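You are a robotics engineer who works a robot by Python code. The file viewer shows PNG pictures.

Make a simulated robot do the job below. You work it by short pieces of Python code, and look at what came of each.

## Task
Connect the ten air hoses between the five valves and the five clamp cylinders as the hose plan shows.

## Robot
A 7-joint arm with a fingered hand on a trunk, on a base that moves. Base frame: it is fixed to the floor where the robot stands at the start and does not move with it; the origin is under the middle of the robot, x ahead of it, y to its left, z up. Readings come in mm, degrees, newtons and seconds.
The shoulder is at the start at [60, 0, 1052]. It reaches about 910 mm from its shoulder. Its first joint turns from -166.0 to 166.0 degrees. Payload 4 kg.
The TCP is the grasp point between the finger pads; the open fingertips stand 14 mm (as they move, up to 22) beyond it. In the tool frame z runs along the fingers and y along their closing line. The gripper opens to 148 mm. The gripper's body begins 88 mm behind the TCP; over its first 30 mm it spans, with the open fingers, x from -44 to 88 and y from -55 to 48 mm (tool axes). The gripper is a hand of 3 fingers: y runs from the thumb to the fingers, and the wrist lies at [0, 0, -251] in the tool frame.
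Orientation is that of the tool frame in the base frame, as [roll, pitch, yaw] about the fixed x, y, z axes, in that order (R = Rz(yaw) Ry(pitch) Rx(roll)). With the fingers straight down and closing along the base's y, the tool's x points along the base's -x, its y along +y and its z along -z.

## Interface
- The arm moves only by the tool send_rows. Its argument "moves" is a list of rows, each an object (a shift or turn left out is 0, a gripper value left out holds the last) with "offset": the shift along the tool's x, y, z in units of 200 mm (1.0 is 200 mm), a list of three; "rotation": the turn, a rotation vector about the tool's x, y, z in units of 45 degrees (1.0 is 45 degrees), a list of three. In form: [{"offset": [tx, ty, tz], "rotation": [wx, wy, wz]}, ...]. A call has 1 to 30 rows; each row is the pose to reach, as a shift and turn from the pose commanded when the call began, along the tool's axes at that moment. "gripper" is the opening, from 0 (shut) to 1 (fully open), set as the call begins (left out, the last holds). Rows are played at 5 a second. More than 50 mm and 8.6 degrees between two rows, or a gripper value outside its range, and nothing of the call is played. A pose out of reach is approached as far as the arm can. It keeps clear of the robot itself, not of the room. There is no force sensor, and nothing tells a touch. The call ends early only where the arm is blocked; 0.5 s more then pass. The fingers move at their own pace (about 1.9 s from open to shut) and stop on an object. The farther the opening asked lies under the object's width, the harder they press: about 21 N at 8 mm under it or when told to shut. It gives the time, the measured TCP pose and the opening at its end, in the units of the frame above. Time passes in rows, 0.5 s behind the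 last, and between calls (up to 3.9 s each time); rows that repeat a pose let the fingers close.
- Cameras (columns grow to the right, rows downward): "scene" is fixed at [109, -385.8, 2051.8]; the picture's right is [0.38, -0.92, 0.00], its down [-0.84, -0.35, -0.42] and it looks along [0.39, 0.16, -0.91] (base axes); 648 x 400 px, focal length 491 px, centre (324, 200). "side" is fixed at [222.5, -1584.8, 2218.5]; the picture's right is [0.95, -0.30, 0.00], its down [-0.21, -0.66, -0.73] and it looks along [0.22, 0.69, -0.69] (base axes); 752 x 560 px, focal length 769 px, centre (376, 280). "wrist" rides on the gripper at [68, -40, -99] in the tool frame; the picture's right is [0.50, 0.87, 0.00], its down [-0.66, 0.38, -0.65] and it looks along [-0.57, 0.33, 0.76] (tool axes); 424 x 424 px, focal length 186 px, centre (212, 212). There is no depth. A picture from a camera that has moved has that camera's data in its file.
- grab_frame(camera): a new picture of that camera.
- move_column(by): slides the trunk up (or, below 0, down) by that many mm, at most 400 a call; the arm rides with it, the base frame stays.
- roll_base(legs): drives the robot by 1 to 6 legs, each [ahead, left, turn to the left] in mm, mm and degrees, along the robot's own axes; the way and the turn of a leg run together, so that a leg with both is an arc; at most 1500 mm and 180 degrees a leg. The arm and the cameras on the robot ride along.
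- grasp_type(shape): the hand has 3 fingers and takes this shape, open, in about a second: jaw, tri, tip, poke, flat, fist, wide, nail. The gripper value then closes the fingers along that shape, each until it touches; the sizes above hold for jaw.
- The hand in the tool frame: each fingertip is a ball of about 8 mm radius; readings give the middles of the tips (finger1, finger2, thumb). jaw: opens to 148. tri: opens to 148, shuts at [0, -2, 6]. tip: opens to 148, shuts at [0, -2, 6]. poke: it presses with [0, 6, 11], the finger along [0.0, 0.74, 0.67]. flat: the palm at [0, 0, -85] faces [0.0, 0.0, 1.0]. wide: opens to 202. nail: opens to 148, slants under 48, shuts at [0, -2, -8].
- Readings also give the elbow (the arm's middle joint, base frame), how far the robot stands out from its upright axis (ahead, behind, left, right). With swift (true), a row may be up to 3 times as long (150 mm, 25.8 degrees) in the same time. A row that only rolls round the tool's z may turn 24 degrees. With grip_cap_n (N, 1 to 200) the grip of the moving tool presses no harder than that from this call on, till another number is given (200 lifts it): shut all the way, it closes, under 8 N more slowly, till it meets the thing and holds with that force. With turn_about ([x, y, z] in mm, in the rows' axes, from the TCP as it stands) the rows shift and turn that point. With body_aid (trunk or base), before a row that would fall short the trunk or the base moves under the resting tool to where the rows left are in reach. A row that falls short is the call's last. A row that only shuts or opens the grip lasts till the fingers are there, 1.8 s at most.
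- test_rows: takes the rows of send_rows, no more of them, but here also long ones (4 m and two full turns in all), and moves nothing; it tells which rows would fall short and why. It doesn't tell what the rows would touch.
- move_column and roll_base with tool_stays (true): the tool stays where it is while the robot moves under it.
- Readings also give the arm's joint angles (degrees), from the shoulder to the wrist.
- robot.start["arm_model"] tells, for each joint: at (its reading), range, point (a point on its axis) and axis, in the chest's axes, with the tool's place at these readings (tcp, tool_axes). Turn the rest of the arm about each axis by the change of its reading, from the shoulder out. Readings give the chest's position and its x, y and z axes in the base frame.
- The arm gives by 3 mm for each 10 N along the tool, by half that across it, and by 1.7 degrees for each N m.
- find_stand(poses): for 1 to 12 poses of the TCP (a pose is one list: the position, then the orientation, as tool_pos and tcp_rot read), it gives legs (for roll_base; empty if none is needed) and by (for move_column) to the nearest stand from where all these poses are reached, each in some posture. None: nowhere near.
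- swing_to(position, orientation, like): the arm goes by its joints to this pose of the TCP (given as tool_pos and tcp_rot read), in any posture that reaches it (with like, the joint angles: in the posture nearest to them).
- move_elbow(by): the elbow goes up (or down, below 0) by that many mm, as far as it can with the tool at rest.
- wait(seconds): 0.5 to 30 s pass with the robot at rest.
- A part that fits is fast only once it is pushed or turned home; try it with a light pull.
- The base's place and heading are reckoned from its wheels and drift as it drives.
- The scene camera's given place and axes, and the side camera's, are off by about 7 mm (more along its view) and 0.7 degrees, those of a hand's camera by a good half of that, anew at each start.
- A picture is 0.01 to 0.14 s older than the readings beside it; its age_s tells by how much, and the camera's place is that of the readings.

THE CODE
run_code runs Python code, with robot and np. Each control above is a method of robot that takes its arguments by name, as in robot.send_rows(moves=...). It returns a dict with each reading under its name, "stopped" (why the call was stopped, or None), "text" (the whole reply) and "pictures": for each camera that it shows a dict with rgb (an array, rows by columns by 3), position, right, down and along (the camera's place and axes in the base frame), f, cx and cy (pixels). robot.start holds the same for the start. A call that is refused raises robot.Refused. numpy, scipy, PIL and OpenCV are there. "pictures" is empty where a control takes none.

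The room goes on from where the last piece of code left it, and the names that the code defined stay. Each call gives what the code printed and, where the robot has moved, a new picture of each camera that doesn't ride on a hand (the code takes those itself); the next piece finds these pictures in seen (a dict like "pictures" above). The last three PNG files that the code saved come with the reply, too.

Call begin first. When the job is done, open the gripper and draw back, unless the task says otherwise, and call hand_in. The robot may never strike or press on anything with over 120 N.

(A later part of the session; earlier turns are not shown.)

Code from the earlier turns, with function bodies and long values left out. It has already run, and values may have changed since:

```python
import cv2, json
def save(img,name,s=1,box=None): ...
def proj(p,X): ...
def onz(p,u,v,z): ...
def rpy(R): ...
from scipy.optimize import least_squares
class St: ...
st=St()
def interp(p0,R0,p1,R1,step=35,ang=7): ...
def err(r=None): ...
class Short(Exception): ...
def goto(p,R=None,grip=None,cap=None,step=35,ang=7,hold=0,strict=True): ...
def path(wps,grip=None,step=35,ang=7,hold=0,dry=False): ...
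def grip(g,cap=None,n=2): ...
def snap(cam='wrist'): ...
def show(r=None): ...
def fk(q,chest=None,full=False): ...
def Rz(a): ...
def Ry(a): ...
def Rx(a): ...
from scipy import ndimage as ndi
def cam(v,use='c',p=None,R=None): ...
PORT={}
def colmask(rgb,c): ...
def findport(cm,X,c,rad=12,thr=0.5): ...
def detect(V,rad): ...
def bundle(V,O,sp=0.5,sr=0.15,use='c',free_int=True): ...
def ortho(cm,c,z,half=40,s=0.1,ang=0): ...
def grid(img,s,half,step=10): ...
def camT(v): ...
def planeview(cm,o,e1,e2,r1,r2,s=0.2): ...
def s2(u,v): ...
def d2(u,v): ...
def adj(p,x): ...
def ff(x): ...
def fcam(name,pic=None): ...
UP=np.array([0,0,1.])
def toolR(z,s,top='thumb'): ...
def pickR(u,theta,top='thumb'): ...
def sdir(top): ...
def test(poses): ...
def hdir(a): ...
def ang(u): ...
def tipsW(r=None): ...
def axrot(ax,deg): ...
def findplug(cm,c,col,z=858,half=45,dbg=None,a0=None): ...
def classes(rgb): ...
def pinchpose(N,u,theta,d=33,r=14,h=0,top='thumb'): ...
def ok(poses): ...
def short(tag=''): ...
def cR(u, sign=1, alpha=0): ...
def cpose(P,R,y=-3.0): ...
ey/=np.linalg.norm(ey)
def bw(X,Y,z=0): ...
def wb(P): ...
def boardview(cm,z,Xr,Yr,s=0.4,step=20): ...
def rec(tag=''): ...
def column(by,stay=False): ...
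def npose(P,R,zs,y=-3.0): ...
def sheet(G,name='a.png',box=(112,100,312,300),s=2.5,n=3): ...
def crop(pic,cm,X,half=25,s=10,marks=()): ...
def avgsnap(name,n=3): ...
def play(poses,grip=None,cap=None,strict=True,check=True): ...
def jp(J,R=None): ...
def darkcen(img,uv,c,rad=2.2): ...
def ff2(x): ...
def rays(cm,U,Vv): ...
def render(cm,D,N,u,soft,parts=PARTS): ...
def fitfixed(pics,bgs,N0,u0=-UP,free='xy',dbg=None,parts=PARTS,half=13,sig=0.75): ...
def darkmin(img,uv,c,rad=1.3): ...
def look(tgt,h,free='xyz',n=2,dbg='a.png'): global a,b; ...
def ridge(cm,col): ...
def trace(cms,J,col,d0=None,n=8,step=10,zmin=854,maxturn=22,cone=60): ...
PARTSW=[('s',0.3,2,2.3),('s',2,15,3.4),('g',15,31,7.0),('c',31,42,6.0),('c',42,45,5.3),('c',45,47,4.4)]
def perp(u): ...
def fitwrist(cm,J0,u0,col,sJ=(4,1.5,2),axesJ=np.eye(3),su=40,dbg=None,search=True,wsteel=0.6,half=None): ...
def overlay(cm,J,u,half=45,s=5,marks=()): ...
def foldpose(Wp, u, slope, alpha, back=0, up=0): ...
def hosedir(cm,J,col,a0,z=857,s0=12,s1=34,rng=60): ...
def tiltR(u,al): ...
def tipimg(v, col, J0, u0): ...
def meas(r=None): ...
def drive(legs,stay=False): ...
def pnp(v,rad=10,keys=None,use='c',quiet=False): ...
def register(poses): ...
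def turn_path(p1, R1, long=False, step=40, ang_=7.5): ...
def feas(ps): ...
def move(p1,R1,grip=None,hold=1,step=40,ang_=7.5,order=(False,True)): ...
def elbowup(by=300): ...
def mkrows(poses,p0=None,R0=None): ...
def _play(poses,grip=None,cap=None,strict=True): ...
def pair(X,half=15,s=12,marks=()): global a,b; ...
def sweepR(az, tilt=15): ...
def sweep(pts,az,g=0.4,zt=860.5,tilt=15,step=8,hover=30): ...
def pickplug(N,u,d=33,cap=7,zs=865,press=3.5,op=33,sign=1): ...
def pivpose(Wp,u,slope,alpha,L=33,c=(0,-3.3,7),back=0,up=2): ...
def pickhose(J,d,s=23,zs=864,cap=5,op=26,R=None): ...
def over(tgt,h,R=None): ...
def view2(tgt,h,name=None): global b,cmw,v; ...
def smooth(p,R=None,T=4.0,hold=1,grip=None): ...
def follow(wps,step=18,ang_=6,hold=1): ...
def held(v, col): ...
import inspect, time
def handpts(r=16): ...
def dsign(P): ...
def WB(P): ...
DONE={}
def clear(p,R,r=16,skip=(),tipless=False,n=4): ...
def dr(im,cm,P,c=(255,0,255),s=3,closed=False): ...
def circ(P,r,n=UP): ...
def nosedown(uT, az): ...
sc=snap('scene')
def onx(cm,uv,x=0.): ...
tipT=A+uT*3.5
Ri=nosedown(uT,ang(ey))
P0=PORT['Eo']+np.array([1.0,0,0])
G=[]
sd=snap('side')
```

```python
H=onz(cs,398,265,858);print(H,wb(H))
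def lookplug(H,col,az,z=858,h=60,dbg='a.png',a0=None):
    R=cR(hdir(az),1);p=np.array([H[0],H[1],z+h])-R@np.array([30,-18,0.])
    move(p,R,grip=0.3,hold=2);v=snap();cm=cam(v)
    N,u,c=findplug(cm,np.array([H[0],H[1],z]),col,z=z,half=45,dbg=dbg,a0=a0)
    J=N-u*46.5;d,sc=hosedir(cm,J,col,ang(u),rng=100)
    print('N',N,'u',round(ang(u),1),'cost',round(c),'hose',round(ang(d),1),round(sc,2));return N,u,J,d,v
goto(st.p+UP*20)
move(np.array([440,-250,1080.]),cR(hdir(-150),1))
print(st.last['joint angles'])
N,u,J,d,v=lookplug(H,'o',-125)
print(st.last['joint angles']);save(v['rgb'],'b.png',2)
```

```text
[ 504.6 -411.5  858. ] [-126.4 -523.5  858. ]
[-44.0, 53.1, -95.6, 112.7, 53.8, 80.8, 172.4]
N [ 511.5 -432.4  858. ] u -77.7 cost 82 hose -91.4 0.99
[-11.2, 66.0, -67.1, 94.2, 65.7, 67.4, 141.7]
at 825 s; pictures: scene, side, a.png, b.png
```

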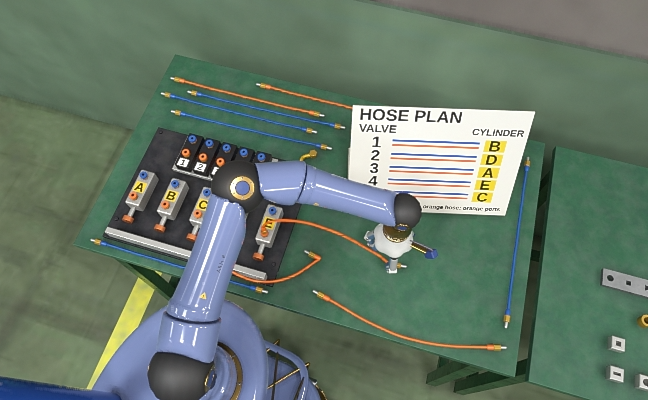

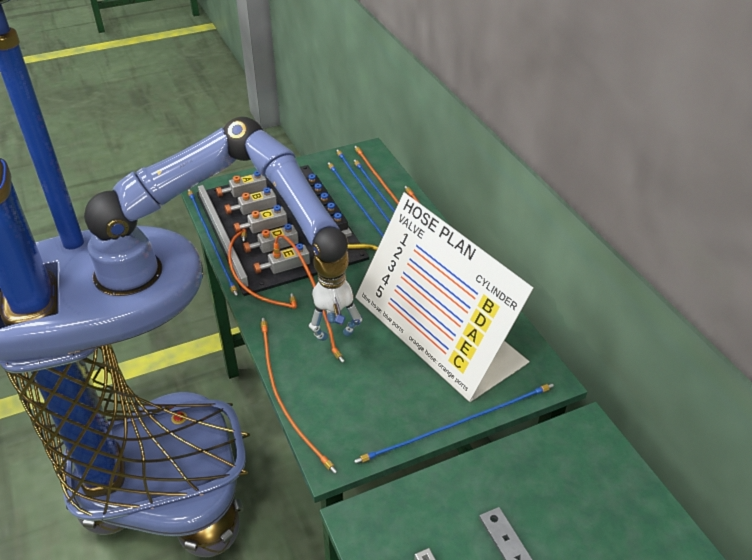

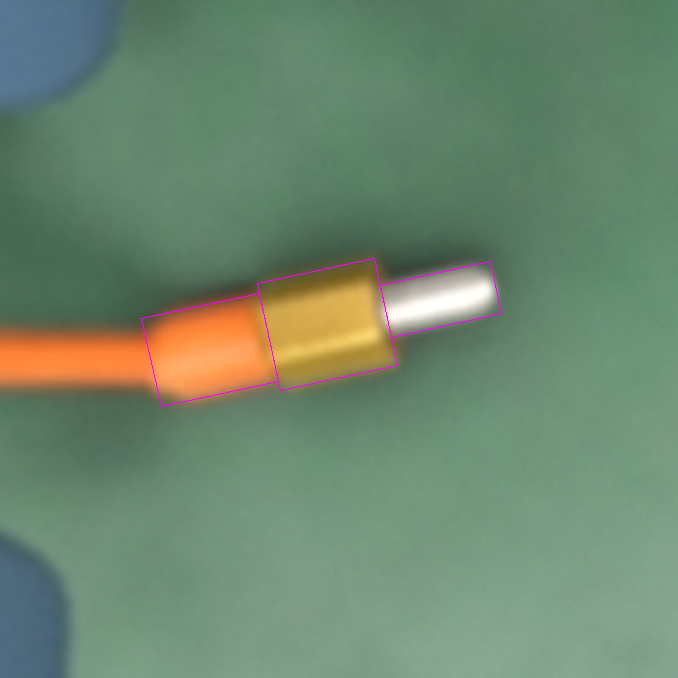

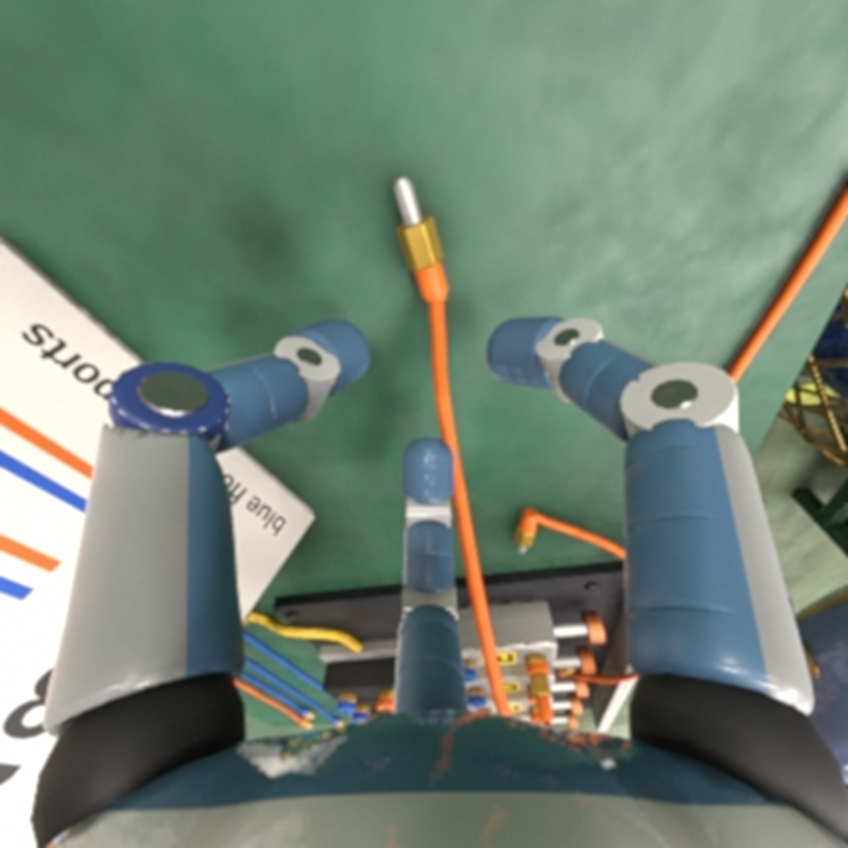

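```python
v1=v
t,Rg=pinchpose(J,d,45,d=35,r=12,h=0,top='thumb')
print(clear(t+UP*45,Rg,25))
move(t+UP*45,Rg,grip=0.25,hold=2);v2=snap();print(v2['q'])
cms=[cam(v1),cam(v2)]
pts,scs=trace(cms,J,'o',d0=-d,n=8);print(scs);print(np.c_[(J-pts)@d,(pts-J)@np.cross(UP,d),pts[:,2]])
save(v2['rgb'],'a.png',2)
```

```text
[('bench', 38.9), ('sign', 82.0), ('plugEo', 130.5), ('pEb', 145.0)]
short would fall short: row 10, 11, 12, 13, 14 (row 10: joint 7 at its end (1 is at the shoulder); short by 2.0 mm and 5.0 degrees; another posture of the arm reaches the last pose; with body_aid the robot 
[-28.5, 57.5, -45.4, 109.3, -19.2, 25.1, -71.6]
[0.46, 0.46, 0.46, 0.47, 0.47, 0.48, 0.47, 0.41]
[[  0.    0.  858. ]
 [  9.8  -0.  856.2]
 [ 19.7  -0.  854.4]
 [ 29.7   0.  854. ]
 [ 39.7  -0.  854.1]
 [ 49.6  -0.6 854.1]
 [ 59.6  -1.3 854. ]
 [ 69.6  -2.1 854.1]
 [ 79.5  -3.4 854.1]
 [ 89.3  -5.4 854.1]]
at 836 s; pictures: scene, side, a.png
```

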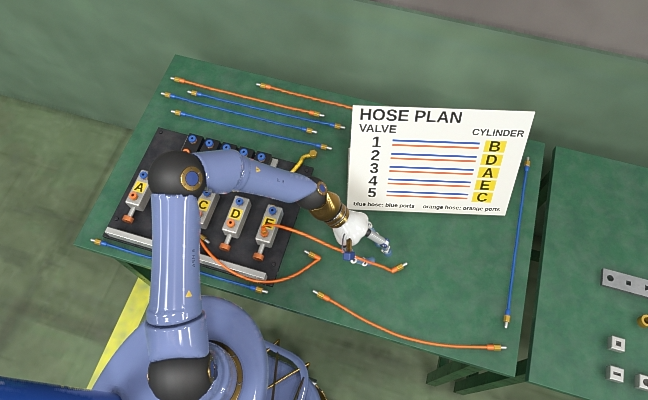

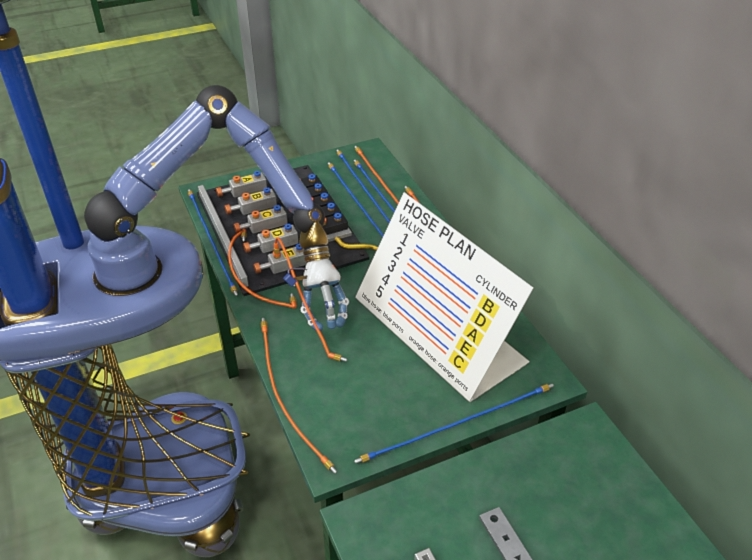

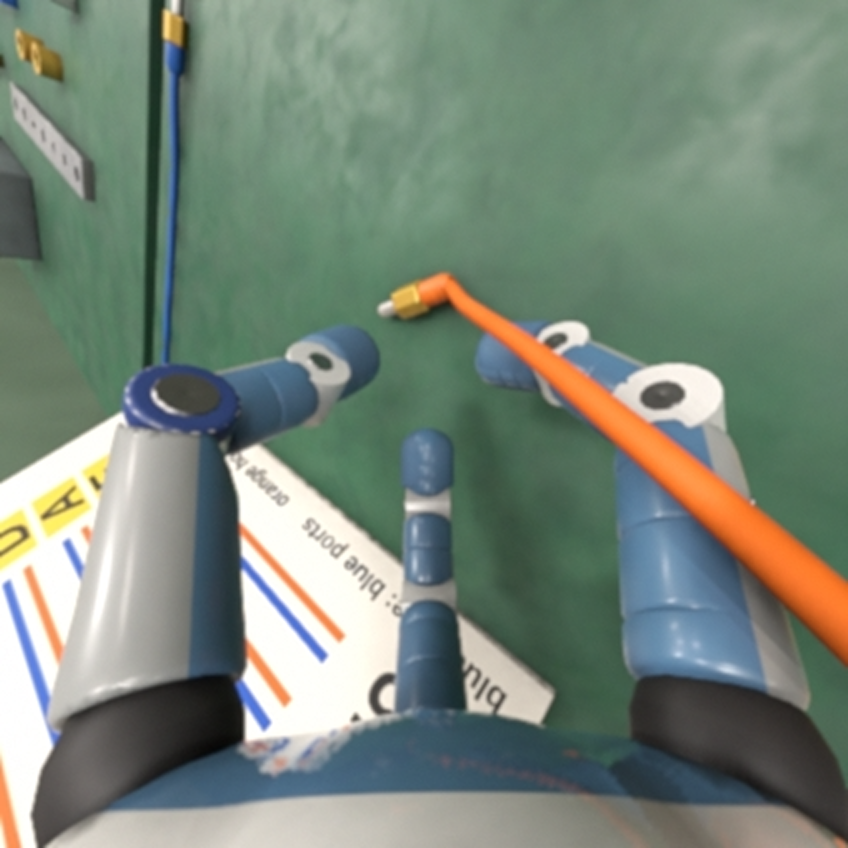

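```python
G=[]
goto(st.p+np.array([25,0,0.]),st.R,step=8,hold=1);rec('a')
goto(st.p-st.R[:,2]*50+np.array([10,0,0.]),st.R,step=10,hold=1);rec('b')
goto(st.p+UP*60,st.R,step=15,hold=2);rec('c')
sheet(G,box=(0,0,424,424),s=1.1,n=3)
sd=snap('side');save(sd['rgb'],'b.png',3,box=(190,150,520,450))
```

```text
a gap 37.4 tips [[23.0, 12.7, 5.9], [-21.8, 12.6, 5.9], [-0.2, -26.7, 5.3]] e [-1.3 -1.1 -0.9] tipz [897.5 897.4 925.7]
b gap 37.4 tips [[23.0, 12.7, 5.9], [-21.8, 12.6, 5.9], [-0.2, -26.7, 5.3]] e [-1.1 -1.3 -0.3] tipz [933.4 933.4 961.6]
c gap 37.4 tips [[23.0, 12.7, 5.9], [-21.8, 12.6, 5.9], [-0.2, -26.7, 5.3]] e [ 1.  -0.7 -1.1] tipz [ 992.6  992.5 1020.8]
at 840 s; pictures: scene, side, a.png, b.png
```

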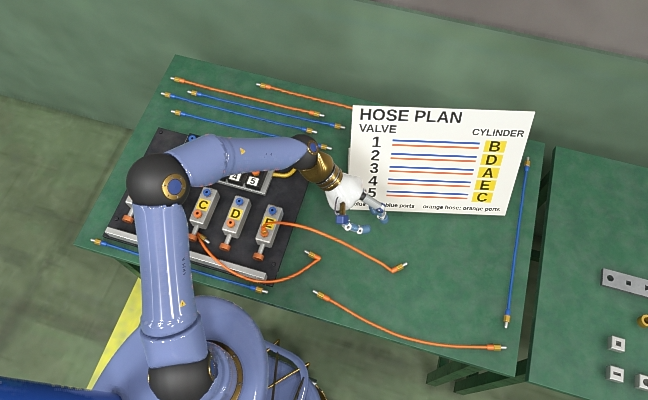

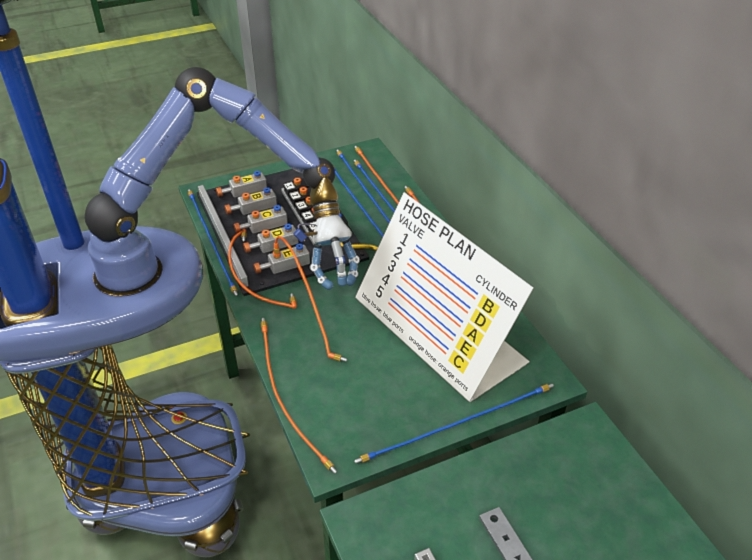

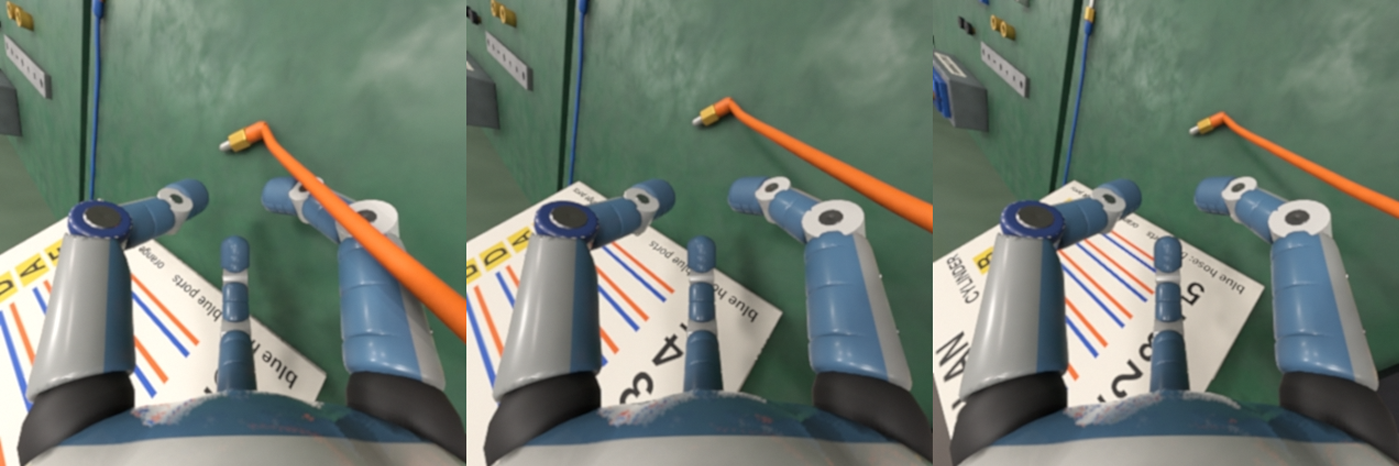

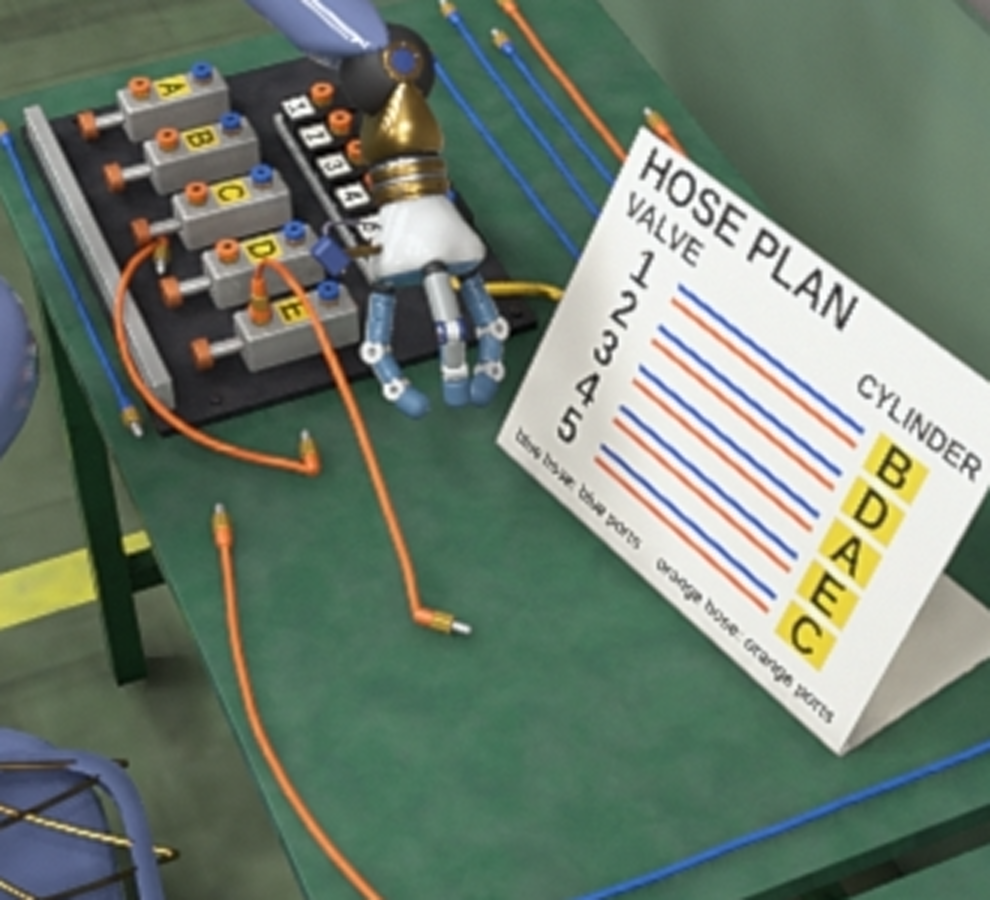

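```python
cm=cam(G[1]);H=onz(cm,(712-466)/1.1,112/1.1,858)
N,u,c=findplug(cm,H,'o',z=858,half=45);print(N,ang(u),c);J=N-u*46.5
sc=snap('scene')
cms=[cam(G[1]),cam(G[2]),fcam('side',sd),fcam('scene',sc)]
d0=PORT['Eo']+UP*150-J;d0/=np.linalg.norm(d0)
pts,scs=trace(cms,J,'o',d0=d0,n=37,cone=40);print(scs)
dd=(pts[5]-J)*[1,1,0];dd/=np.linalg.norm(dd);print(ang(dd))
print(np.c_[(pts-J)@dd,(pts-J)@np.cross(UP,dd),pts[:,2]][::2])
```

```text
[ 523.5 -431.5  858. ] -38.577796943648224 288.78584822179835
[0.9, 0.91, 0.91, 0.9, 0.9, 0.9, 0.89, 0.89, 0.89, 0.89, 0.89, 0.89, 0.9, 0.9, 0.89, 0.89, 0.77, 0.63, 0.46, 0.46, 0.46, 0.45, 0.45, 0.43, 0.42, 0.45, 0.47, 0.46, 0.41, 0.28, 0.23, 0.23, 0.23, 0.2, 0.16, 0.15, 0.22]
93.36506885880691
[[   0.     0.   858. ]
 [  16.8    0.4  868.9]
 [  33.1    0.1  880.4]
 [  49.8    0.4  891.4]
 [  66.6    1.4  902.3]
 [  83.2    2.1  913.3]
 [  99.3    3.1  925.1]
 [ 115.4    4.4  936.9]
 [ 131.2    5.5  949.2]
 [ 145.3    7.3  963.1]
 [ 159.1   11.2  977. ]
 [ 173.5   14.7  990.5]
 [ 188.4   17.6 1003.5]
 [ 203.7   20.8 1016. ]
 [ 218.8   26.  1028. ]
 [ 234.7   32.7 1037.9]
 [ 252.6   37.6 1045.6]
 [ 270.2   43.4 1053. ]
 [ 287.2   51.7 1059.6]
 [ 299.2   66.6 1064. ]]
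at 840 s; pictures: none, as the robot has not moved
```

```python
def cagepose(J,hd,s=14,theta=25,top='thumb'):
    # hd: direction of the hose away from the joint
    f=-hd*[1,1,0];f/=np.linalg.norm(f);R=pickR(f,theta,top);C=J+hd*s
    return C-R@np.array([0,0,5.6]),R
hd=(pts[3]-J)/np.linalg.norm(pts[3]-J)
t,Rg=cagepose(J,hd);print(t,clear(t,Rg,19))
G=[]
goto(t+UP*130,Rg,grip=22/148);goto(t+UP*28,Rg,step=15,hold=2);rec('hover')
cm=cam(G[-1]);N2,u2,c=findplug(cm,N-u*23,'o',z=858,half=45,dbg='b.png',a0=ang(u));print(N2-N,ang(u2),c,(N2-u2*46.5)-J)
sheet(G,box=(112,100,312,300),s=3,n=3)
```

```text
[ 486.2 -388.5  870.8] [('bench', 1.9), ('sign', 101.3), ('plate', 193.0), ('plugEo', 202.5)]
hover gap 20.9 tips [[17.6, 8.5, 5.5], [-16.7, 9.1, 6.8], [-0.4, -18.6, 5.9]] e [-0.1  0.5  0.7] tipz [890.9 889.5 902. ]
[-6.1 -3.6  0. ] -47.35044992359448 822.3069263363191 [-1.2  1.6  0. ]
at 843 s; pictures: scene, side, b.png, a.png
```

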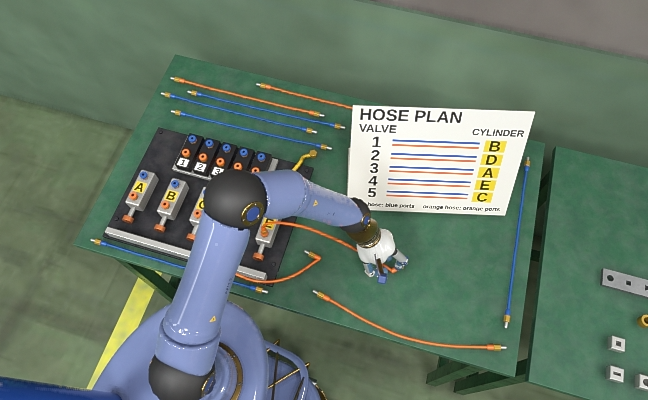

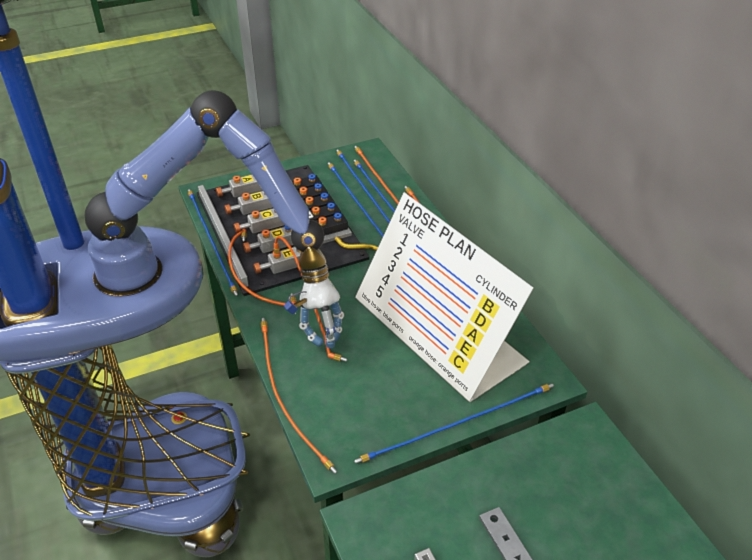

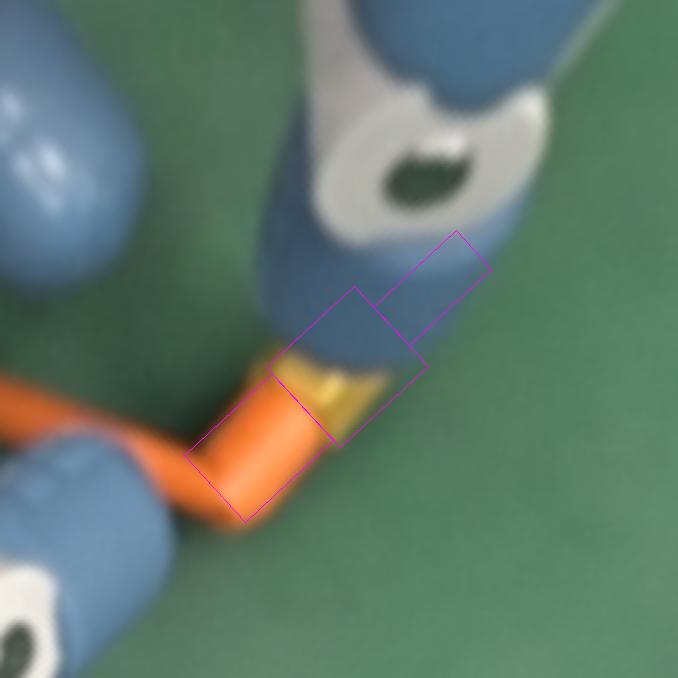

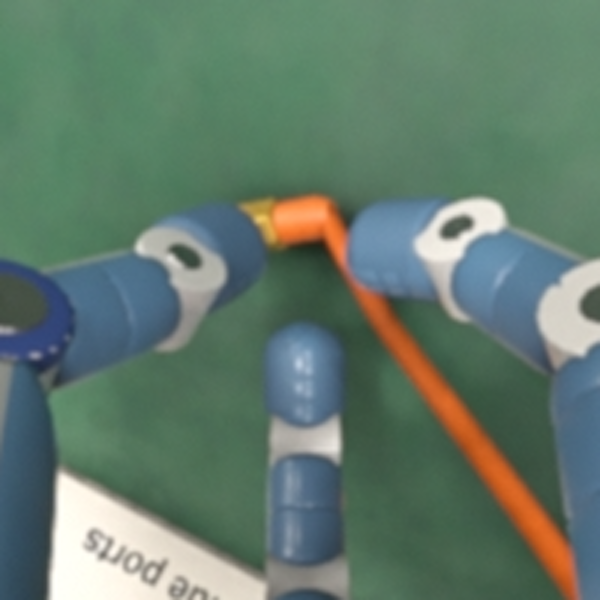

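```python
J2=J+np.array([-3,0.5,0]);t,Rg=cagepose(J2,hd)
G=[]
goto(t+UP*10,Rg,step=6,hold=1);rec('10');goto(t,Rg,step=4,hold=2);rec('down')
grip(0,cap=5,n=6);rec('shut')
goto(st.p+UP*25,Rg,step=6,hold=1);rec('25')
goto(st.p+UP*45,Rg,step=10,hold=3);rec('70')
sheet(G,box=(132,110,292,270),s=2.8,n=3)
```

```text
10 gap 20.9 tips [[17.6, 8.5, 5.5], [-16.7, 9.1, 6.8], [-0.4, -18.6, 5.9]] e [-1.2 -1.1 -0.5] tipz [871.7 870.3 882.8]
down gap 20.9 tips [[17.6, 8.5, 5.5], [-16.7, 9.1, 6.8], [-0.4, -18.6, 5.9]] e [-1.8 -0.5  0.7] tipz [862.9 861.5 874. ]
shut gap 0.0 tips [[7.1, 3.1, 6.6], [-9.5, 4.4, 8.3], [0.0, -11.1, 7.8]] e [-0.7  1.   0.8] tipz [864.3 862.2 869.2]
25 gap 0.0 tips [[7.1, 3.1, 6.6], [-9.5, 4.4, 8.3], [0.0, -11.1, 7.8]] e [ 0.6  0.  -1.3] tipz [887.2 885.1 892.1]
70 gap 0.0 tips [[7.1, 3.1, 6.6], [-9.5, 4.4, 8.3], [0.0, -11.1, 7.8]] e [-0.9 -0.7 -1. ] tipz [932.5 930.4 937.4]
at 851 s; pictures: scene, side, a.png
```

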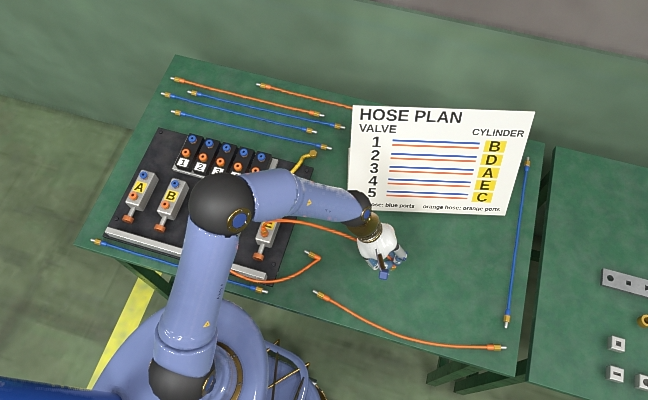

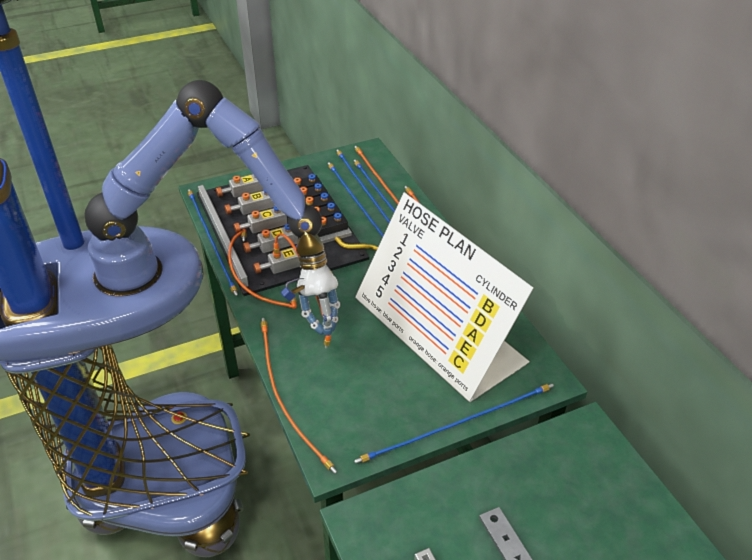

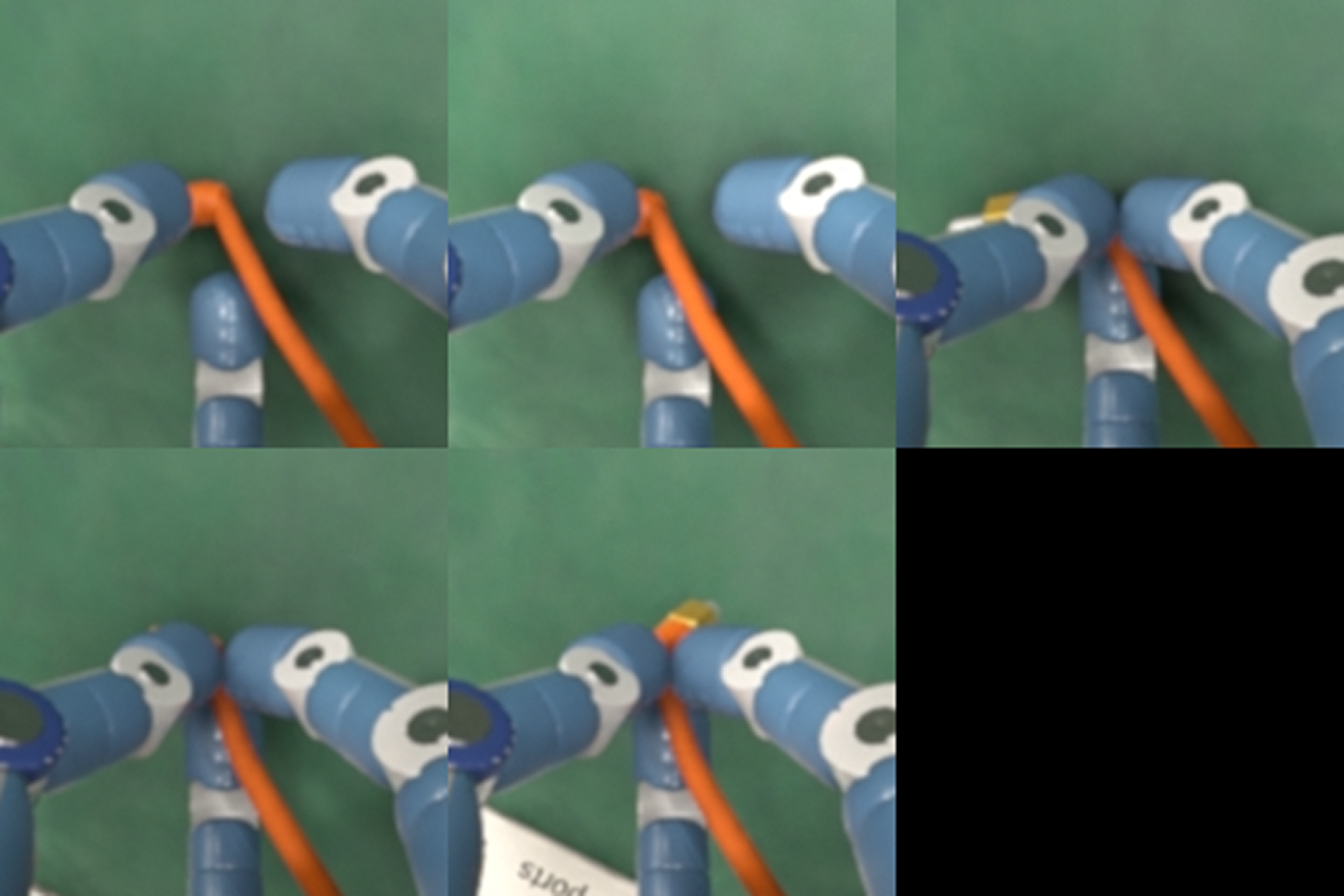

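```python
VAL=np.array([np.cos(np.radians(-30)),np.sin(np.radians(-30)),0])
def nestR(xaz,tilt=20):
    R=cR(hdir(xaz),1);c=R@VAL
    return axrot(np.cross(UP,c),tilt)@R
Rn=nestR(275);print(Rn.T@(-UP),Rn[:,2])
nT=np.array([0,0,16.5])   # sleeve's ball in the nest
pn=PORT['4o']+UP*(41+25)-Rn@nT
print(clear(pn,Rn,10),clear(pn-UP*42,Rn,10))
G=[]
smooth(np.array([540,-250,1030.]),nestR(205,10),T=3);rec('a');print(st.last['joint angles'])
smooth(np.array([580,-60,1040.]),nestR(250,20),T=3);rec('b');print(st.last['joint angles'])
smooth(pn,Rn,T=3,hold=5);rec('c');print(st.last['joint angles'])
sheet(G,box=(132,90,292,250),s=2.8,n=3)
sd=snap('side');save(sd['rgb'],'b.png',4,box=(210,130,420,330))
```

```text
[ 0.3 -0.2  0.9] [-0.2  0.3 -0.9]
[('p4o', 65.1), ('p4b', 69.3), ('p5o', 71.1), ('p3o', 77.8)] [('p4o', 23.2), ('p4b', 31.9), ('p5o', 35.0), ('valves', 37.4)]
a gap 0.0 tips [[7.1, 3.1, 6.6], [-9.5, 4.4, 8.3], [0.0, -11.1, 7.8]] e [ 0.6 -0.9  0.6] tipz [1023.3 1024.2 1021.9]
[20.7, 27.6, 0.8, 97.9, 11.6, 52.7, -142.1]
b gap 0.0 tips [[7.1, 3.1, 6.6], [-9.5, 4.4, 8.3], [0.0, -11.1, 7.8]] e [ 1.   0.1 -1.3] tipz [1030.9 1034.5 1029.4]
[12.9, 36.7, 15.8, 84.5, 11.5, 64.0, -165.3]
c gap 0.0 tips [[7.1, 3.1, 6.6], [-9.5, 4.4, 8.3], [0.0, -11.1, 7.8]] e [ 0.  -1.6 -0. ] tipz [989.9 993.5 988.4]
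[4.8, 49.9, 29.7, 73.0, -3.4, 67.8, -166.6]
at 870 s; pictures: scene, side, a.png, b.png
```

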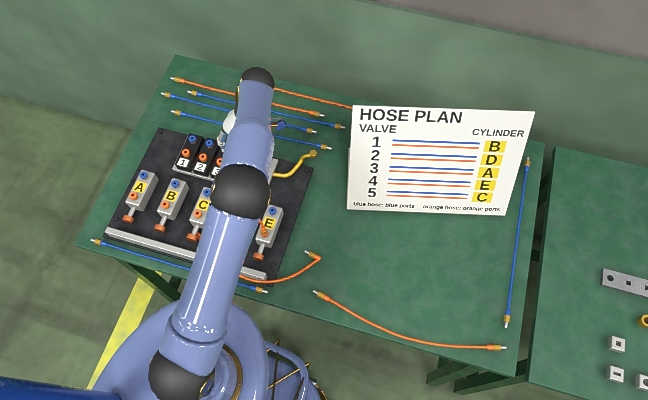

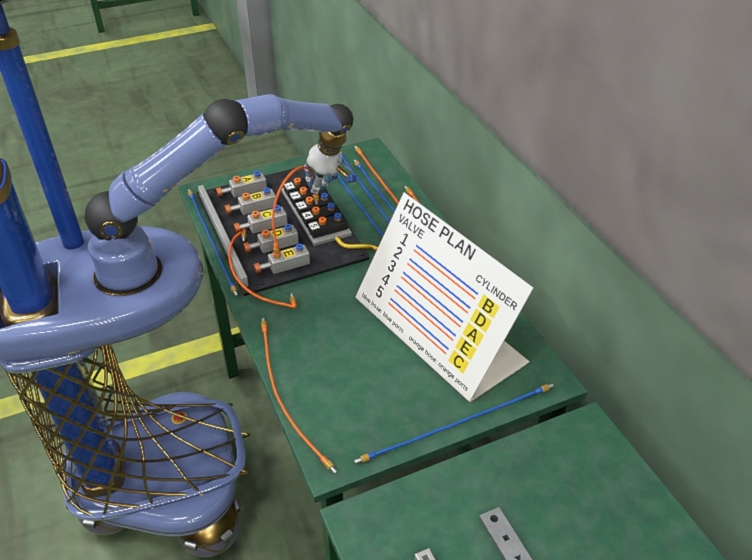

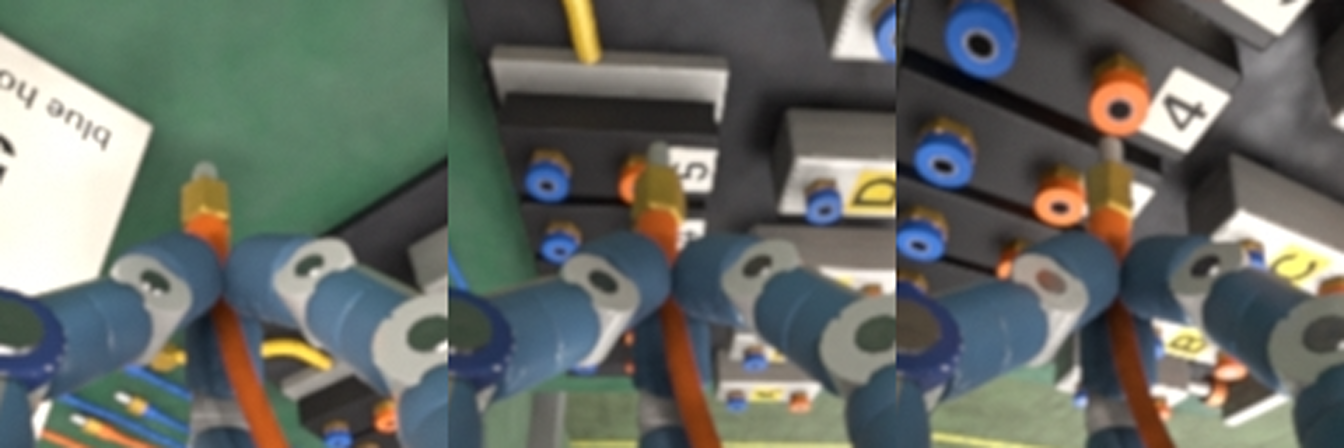

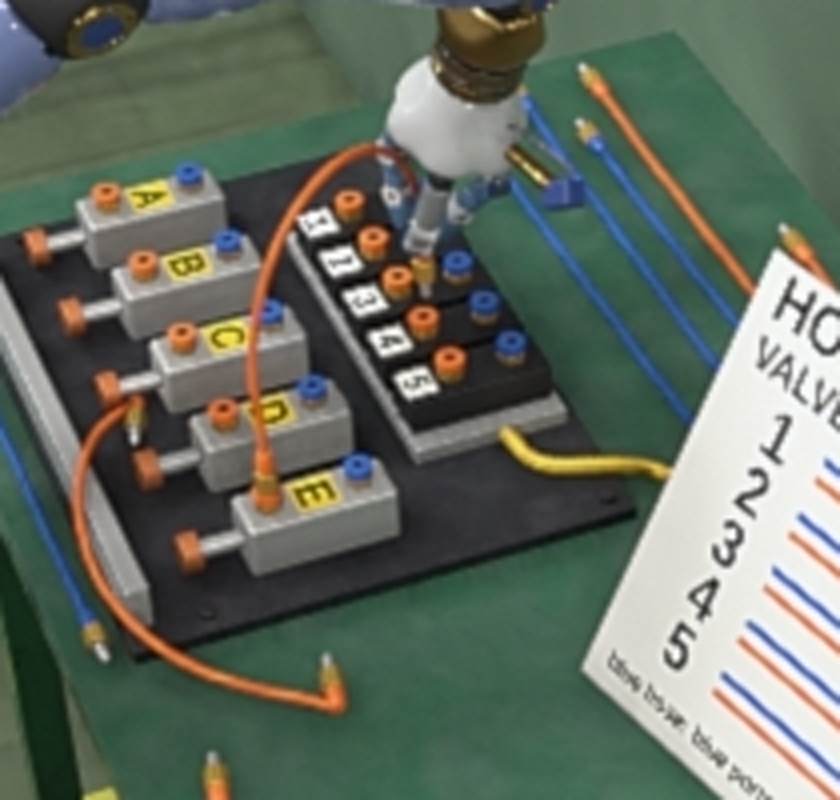

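```python
def fingermask(v,U,Vv,rad=10.5):
    cm=camT(v);D=rays(cm,U,Vv);m=np.ones(U.shape)
    for i in(0,2):
        tp=v['tips'][i];s=tp*[1,1,0];s/=np.linalg.norm(s)
        for P,r in((tp,9),(tp+s*8+[0,0,1],rad),(tp+s*18+[0,0,-4],rad),(tp+s*30+[0,0,-14],rad)):
            w=P-cm['position'];rho=np.linalg.norm(np.cross(D,w),axis=-1);m*=np.clip((rho-r)/1.0,0,1)
    return m
def fithand(v,col,C0,u0,dC=41,sC=(1.5,1.5,2.5),su=(5,5),wsteel=0.5,search=8,side=None):
    # C: point of the plug's axis dC from the tip, tool frame
    cm=camT(v);K=classes(v['rgb']);C0=np.asarray(C0,float);u0=np.asarray(u0,float)/np.linalg.norm(u0)
    w1=np.cross([0,1,0.],u0);w1/=np.linalg.norm(w1);w2=np.cross(u0,w1)
    def pose(x):
        u=u0+w1*np.tan(np.radians(x[3]))+w2*np.tan(np.radians(x[4]));u/=np.linalg.norm(u);return C0+x[:3]+u*dC,u
    c=np.round(proj(cm,C0+u0*(dC-24))).astype(int);h=42
    U,Vv=np.meshgrid(np.arange(c[0]-h,c[0]+h+1),np.arange(c[1]-h,c[1]+h+1));D=rays(cm,U,Vv);FM=fingermask(v,U,Vv);Kk={k:K[k][Vv,U] for k in K}
    def sc(x):
        N,u=pose(x);o=render(cm,D[::2,::2],N,u,0.8,PARTSW);f=FM[::2,::2]
        return (f*(o['g']*(1-2*Kk['g'][::2,::2])+o['c']*(1-2*Kk[col][::2,::2])+0.4*o['s']*(1-2*Kk['s'][::2,::2]))).sum()
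    g=np.linspace(-search,search,7)
    x=min([np.array([0,0,dz,a_,b_],float) for dz in(-sC[2],0,sC[2]) for a_ in g for b_ in g],key=sc)
    for soft,pad in((0.9,4),(0.45,2)):
        N,u=pose(x);m=sum(render(cm,D,N,u,0.4,[('c',-pad,15,3.5+pad),('c',15,44,7+pad)]).values())*FM
        sel=m>0.05;Ds=D[sel];Ks={k:q[sel] for k,q in Kk.items()};ms=m[sel]
        def f(x):
            N,u=pose(x);o=render(cm,Ds,N,u,soft,PARTSW)
            return np.concatenate([(o['g']-Ks['g'])*ms,(o['c']-Ks[col])*ms,wsteel*(o['s']-Ks['s'])*ms,2*x[:3]/np.array(sC),2*x[3:]/np.array(su)])
        r=least_squares(f,x,jac=lambda x:np.stack([(f(x+e*.1)-f(x-e*.1))/.2 for e in np.eye(5)],1),max_nfev=25);x=r.x
    N,u=pose(x);o=render(cm,Ds,N,u,0.4,PARTSW)
    q={k:round(float((o[k]*Ks[kk]*ms).sum()/((o[k]*ms).sum()+1e-6)),2) for k,kk in(('g','g'),('c',col),('s','s'))}
    return N,u,q,x
v=G[-1];gT=v['cR'].T@(-UP)
tipT,uT,q,x=fithand(v,'o',np.array([0,-1,22.]),gT,su=(4,4));print(tipT,uT,q,x,'ball',tipT-uT*41,'joint',tipT-uT*46.5)
f=findport(cam(v),PORT['4o'],'o',8);print(f[2]-PORT['4o']);pnp(v,rad=8)
cmf=fcam('side',sd);p,R=meas();N_=p+R@tipT;u_=R@uT;print(N_-PORT['4o'],u_)
save(np.hstack([overlay(camT(v),tipT-uT*45,uT,half=40,s=6),overlay(cmf,N_-u_*45,u_,half=20,s=12)]),'a.png')
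```

```text
[ 11.3 -12.5  64.5] [ 0.3 -0.2  0.9] {'g': 0.7, 'c': 0.92, 's': 0.07} [ 0.4 -3.6  3.8 -1.8 -1.2] ball [ 0.4 -4.6 25.8] joint [-1.1 -3.6 20.6]
[0.7 1.  0. ]
pnp n 7 d [-0.58, -1.02, 0.05, -0.01, 0.09, -0.3] rms 0.058499999999999996
[ 3.3  2.5 15.4] [ 0.  0. -1.]
at 870 s; pictures: a.png
```

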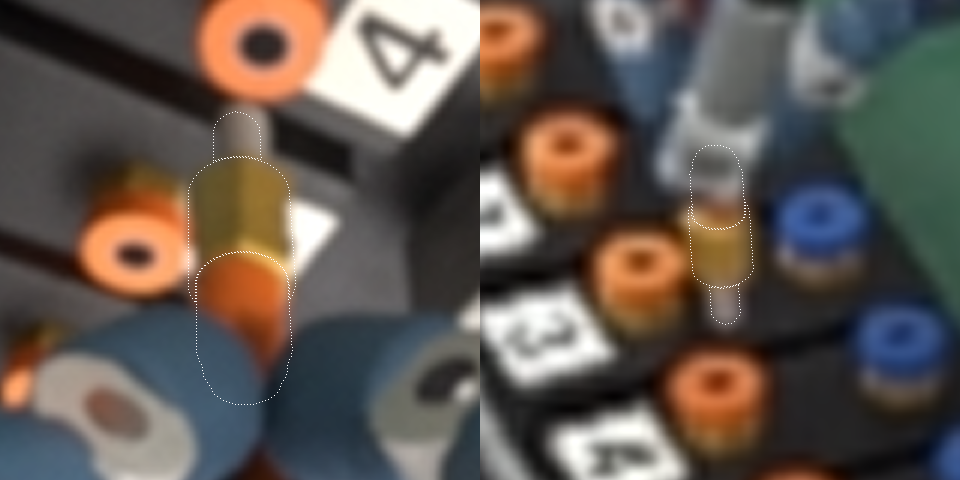

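```python
from scipy.optimize import minimize
def outline(cm,N,u):
    P=[];Nn=[];W=[]
    def fr(C):
        w=C-cm['position'];w/=np.linalg.norm(w);n=np.cross(u,w);n/=np.linalg.norm(n);m=np.cross(u,n)
        if m@w>0: m=-m
        return w,n,m
    for d_,r_,wt in[(d_,3.5,1.5) for d_ in(4,6,8,10)]+[(d_,7.0,1) for d_ in(16.5,19,21.5,24,26.5,29)]+[(d_,6.0,1) for d_ in(33,35.5,38,40.5)]:
        C=N-u*d_;w,n,m=fr(C)
        for s in(1,-1): P.append(C+s*n*r_);Nn.append(s*n);W.append(wt)
    C=N-u*3.5;w,n,m=fr(C);a=u-w*(u@w);a/=np.linalg.norm(a)
    for t in np.radians([-65,-40,-15,15,40,65]): e=a*np.cos(t)+n*np.sin(t);P.append(C+3.5*e);Nn.append(e);W.append(1.5)
    for d_,r_ in((15,6.8),(31,6.0)):
        C=N-u*d_;w,n,m=fr(C)
        for t in np.radians([-50,-25,0,25,50]):
            P.append(C+r_*(m*np.cos(t)+n*np.sin(t)));Nn.append(a*np.cos(t)+n*np.sin(t)*abs(u@w));W.append(1.0)
    P=np.array(P);uv=proj(cm,P);dn=proj(cm,P+0.3*np.array(Nn))-uv;dn/=np.linalg.norm(dn,axis=1,keepdims=True)
    return uv,dn,np.array(W)
def edgefit(v,N0,u0,C0,uP,dC=41,sC=(1.5,1.5,3),su=(4,4),lam=0.6):
    cm=camT(v);I=np.log(v['rgb'].astype(np.float32)+25)
    C0=np.asarray(C0,float);uP=np.asarray(uP,float)/np.linalg.norm(uP);w1=np.cross([0,1,0.],uP);w1/=np.linalg.norm(w1);w2=np.cross(uP,w1)
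    def pose(x):
        u=uP+w1*np.tan(np.radians(x[3]))+w2*np.tan(np.radians(x[4]));u/=np.linalg.norm(u);return C0+x[:3]+u*dC,u
    x=np.r_[N0-u0*dC-C0,np.degrees(np.arctan2(u0@w1,u0@uP)),np.degrees(np.arctan2(u0@w2,u0@uP))]
    uv,_,_=outline(cm,N0,u0);vis=fingermask(v,uv[:,0],uv[:,1],rad=11)
    for sg in(1.3,0.7):
        Is=ndi.gaussian_filter(I,(sg,sg,0));gy,gx=np.gradient(Is,axis=(0,1))
        def cost(x):
            N,u=pose(x);uv,dn,W=outline(cm,N,u);co=[uv[:,1],uv[:,0]]
            g=np.stack([ndi.map_coordinates(gx[...,c],co,order=1)*dn[:,0]+ndi.map_coordinates(gy[...,c],co,order=1)*dn[:,1] for c in range(3)],1)
            g=g-0.5*g.mean(1,keepdims=True);g=np.linalg.norm(g,axis=1)*(sg+0.8)
            return -(vis*W*np.log(1+g/0.06)).sum()+lam*0.5*(((x[:3]/sC)**2).sum()+((x[3:]/su)**2).sum())
        r=minimize(cost,x,method='Nelder-Mead',options=dict(initial_simplex=np.vstack([x,x+np.diag([.8,.8,1,1.5,1.5])]),xatol=0.03,fatol=0.01,maxfev=700));x=r.x
    N,u=pose(x);return N,u,x,-r.fun
def showfit(v,N,u,marks=(),half=36,s=7):
    cm=camT(v);c=np.round(proj(cm,N-u*16)).astype(int);im=cv2.resize(v['rgb'][c[1]-half:c[1]+half,c[0]-half:c[0]+half],None,fx=s,fy=s,interpolation=cv2.INTER_CUBIC)
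    uv,_,_=outline(cm,N,u)
    for a_ in (uv-c+half+.5)*s: cv2.circle(im,(int(a_[0]),int(a_[1])),1,(0,255,255),-1)
    return im
t0=time.time();N1,u1,x,s_=edgefit(v,tipT,uT,np.array([0,-2,25.]),gT);print(N1,u1,x,s_,time.time()-t0,'joint',N1-u1*46.5)
p,R=meas();print(p+R@N1-PORT['4o'],R@u1)
save(showfit(v,N1,u1),'a.png')
```

```text
[ 13.5 -11.6  64.2] [ 0.4 -0.2  0.9] [-1.6 -2.6  1.8  4.4  0.1] 67.07125956805048 1.3667545318603516 joint [-3.6 -3.7 21.7]
[ 2.6  0.2 15.2] [ 0.  -0.1 -1. ]
at 870 s; pictures: a.png
```

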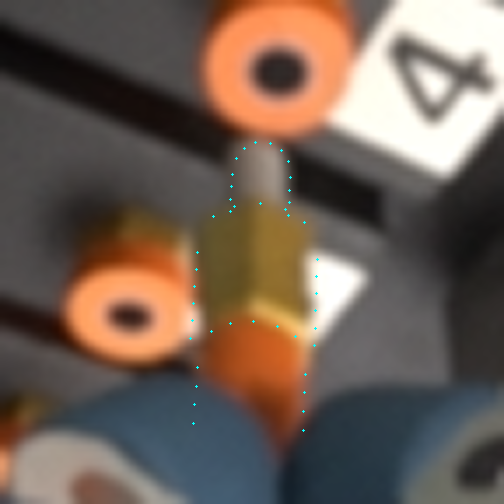

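```python
def portloc(v,key,rad=8):
    # port in the commanded frame of this picture
    o=pnp(v,rad=rad,quiet=True)
    if o is not None and o[2]>=3:
        Pt=o[1].T@(PORT[key]-o[0]);return v['cp']+v['cR']@Pt,o[2]
    f=findport(cam(v),PORT[key],key[1],rad)
    return (f[2],1) if f is not None else (None,0)
G=[];ims=[]
P0,n_=portloc(v,'4o');print(P0-PORT['4o'],n_)
smooth(P0+UP*4-Rn@N1,Rn,T=1.5,hold=4);rec('4');v=G[-1]
N1,u1,x,s_=edgefit(v,N1,u1,np.array([0,-2,25.]),gT);P0,n_=portloc(v,'4o');print(N1,u1,x,s_,P0-PORT['4o'],n_,'tip-port',st.p+Rn@N1-P0);ims.append(showfit(v,N1,u1))
smooth(P0+UP*1.5-Rn@N1,Rn,T=1,hold=2);goto(P0-UP*3-Rn@N1,Rn,step=1.5,hold=2);rec('-3');ims.append(showfit(G[-1],N1,u1))
save(np.hstack(ims),'a.png')
```

```text
[ 0.7  1.  -0.1] 7
4 gap 0.0 tips [[7.1, 3.1, 6.6], [-9.5, 4.4, 8.3], [0.0, -11.1, 7.8]] e [ 0.8 -1.7  0. ] tipz [978.7 982.3 977.2]
[ 12.5 -11.1  64.4] [ 0.3 -0.2  0.9] [-1.8 -1.5  1.8  3.3 -0.9] 59.95306136054937 [0.4 1.4 0.1] 6 tip-port [-0.3  0.6  4. ]
-3 gap 0.0 tips [[7.1, 3.1, 6.6], [-9.5, 4.4, 8.3], [0.0, -11.1, 7.8]] e [ 1.6 -0.2 -1. ] tipz [970.7 974.3 969.2]
at 878 s; pictures: scene, side, a.png
```

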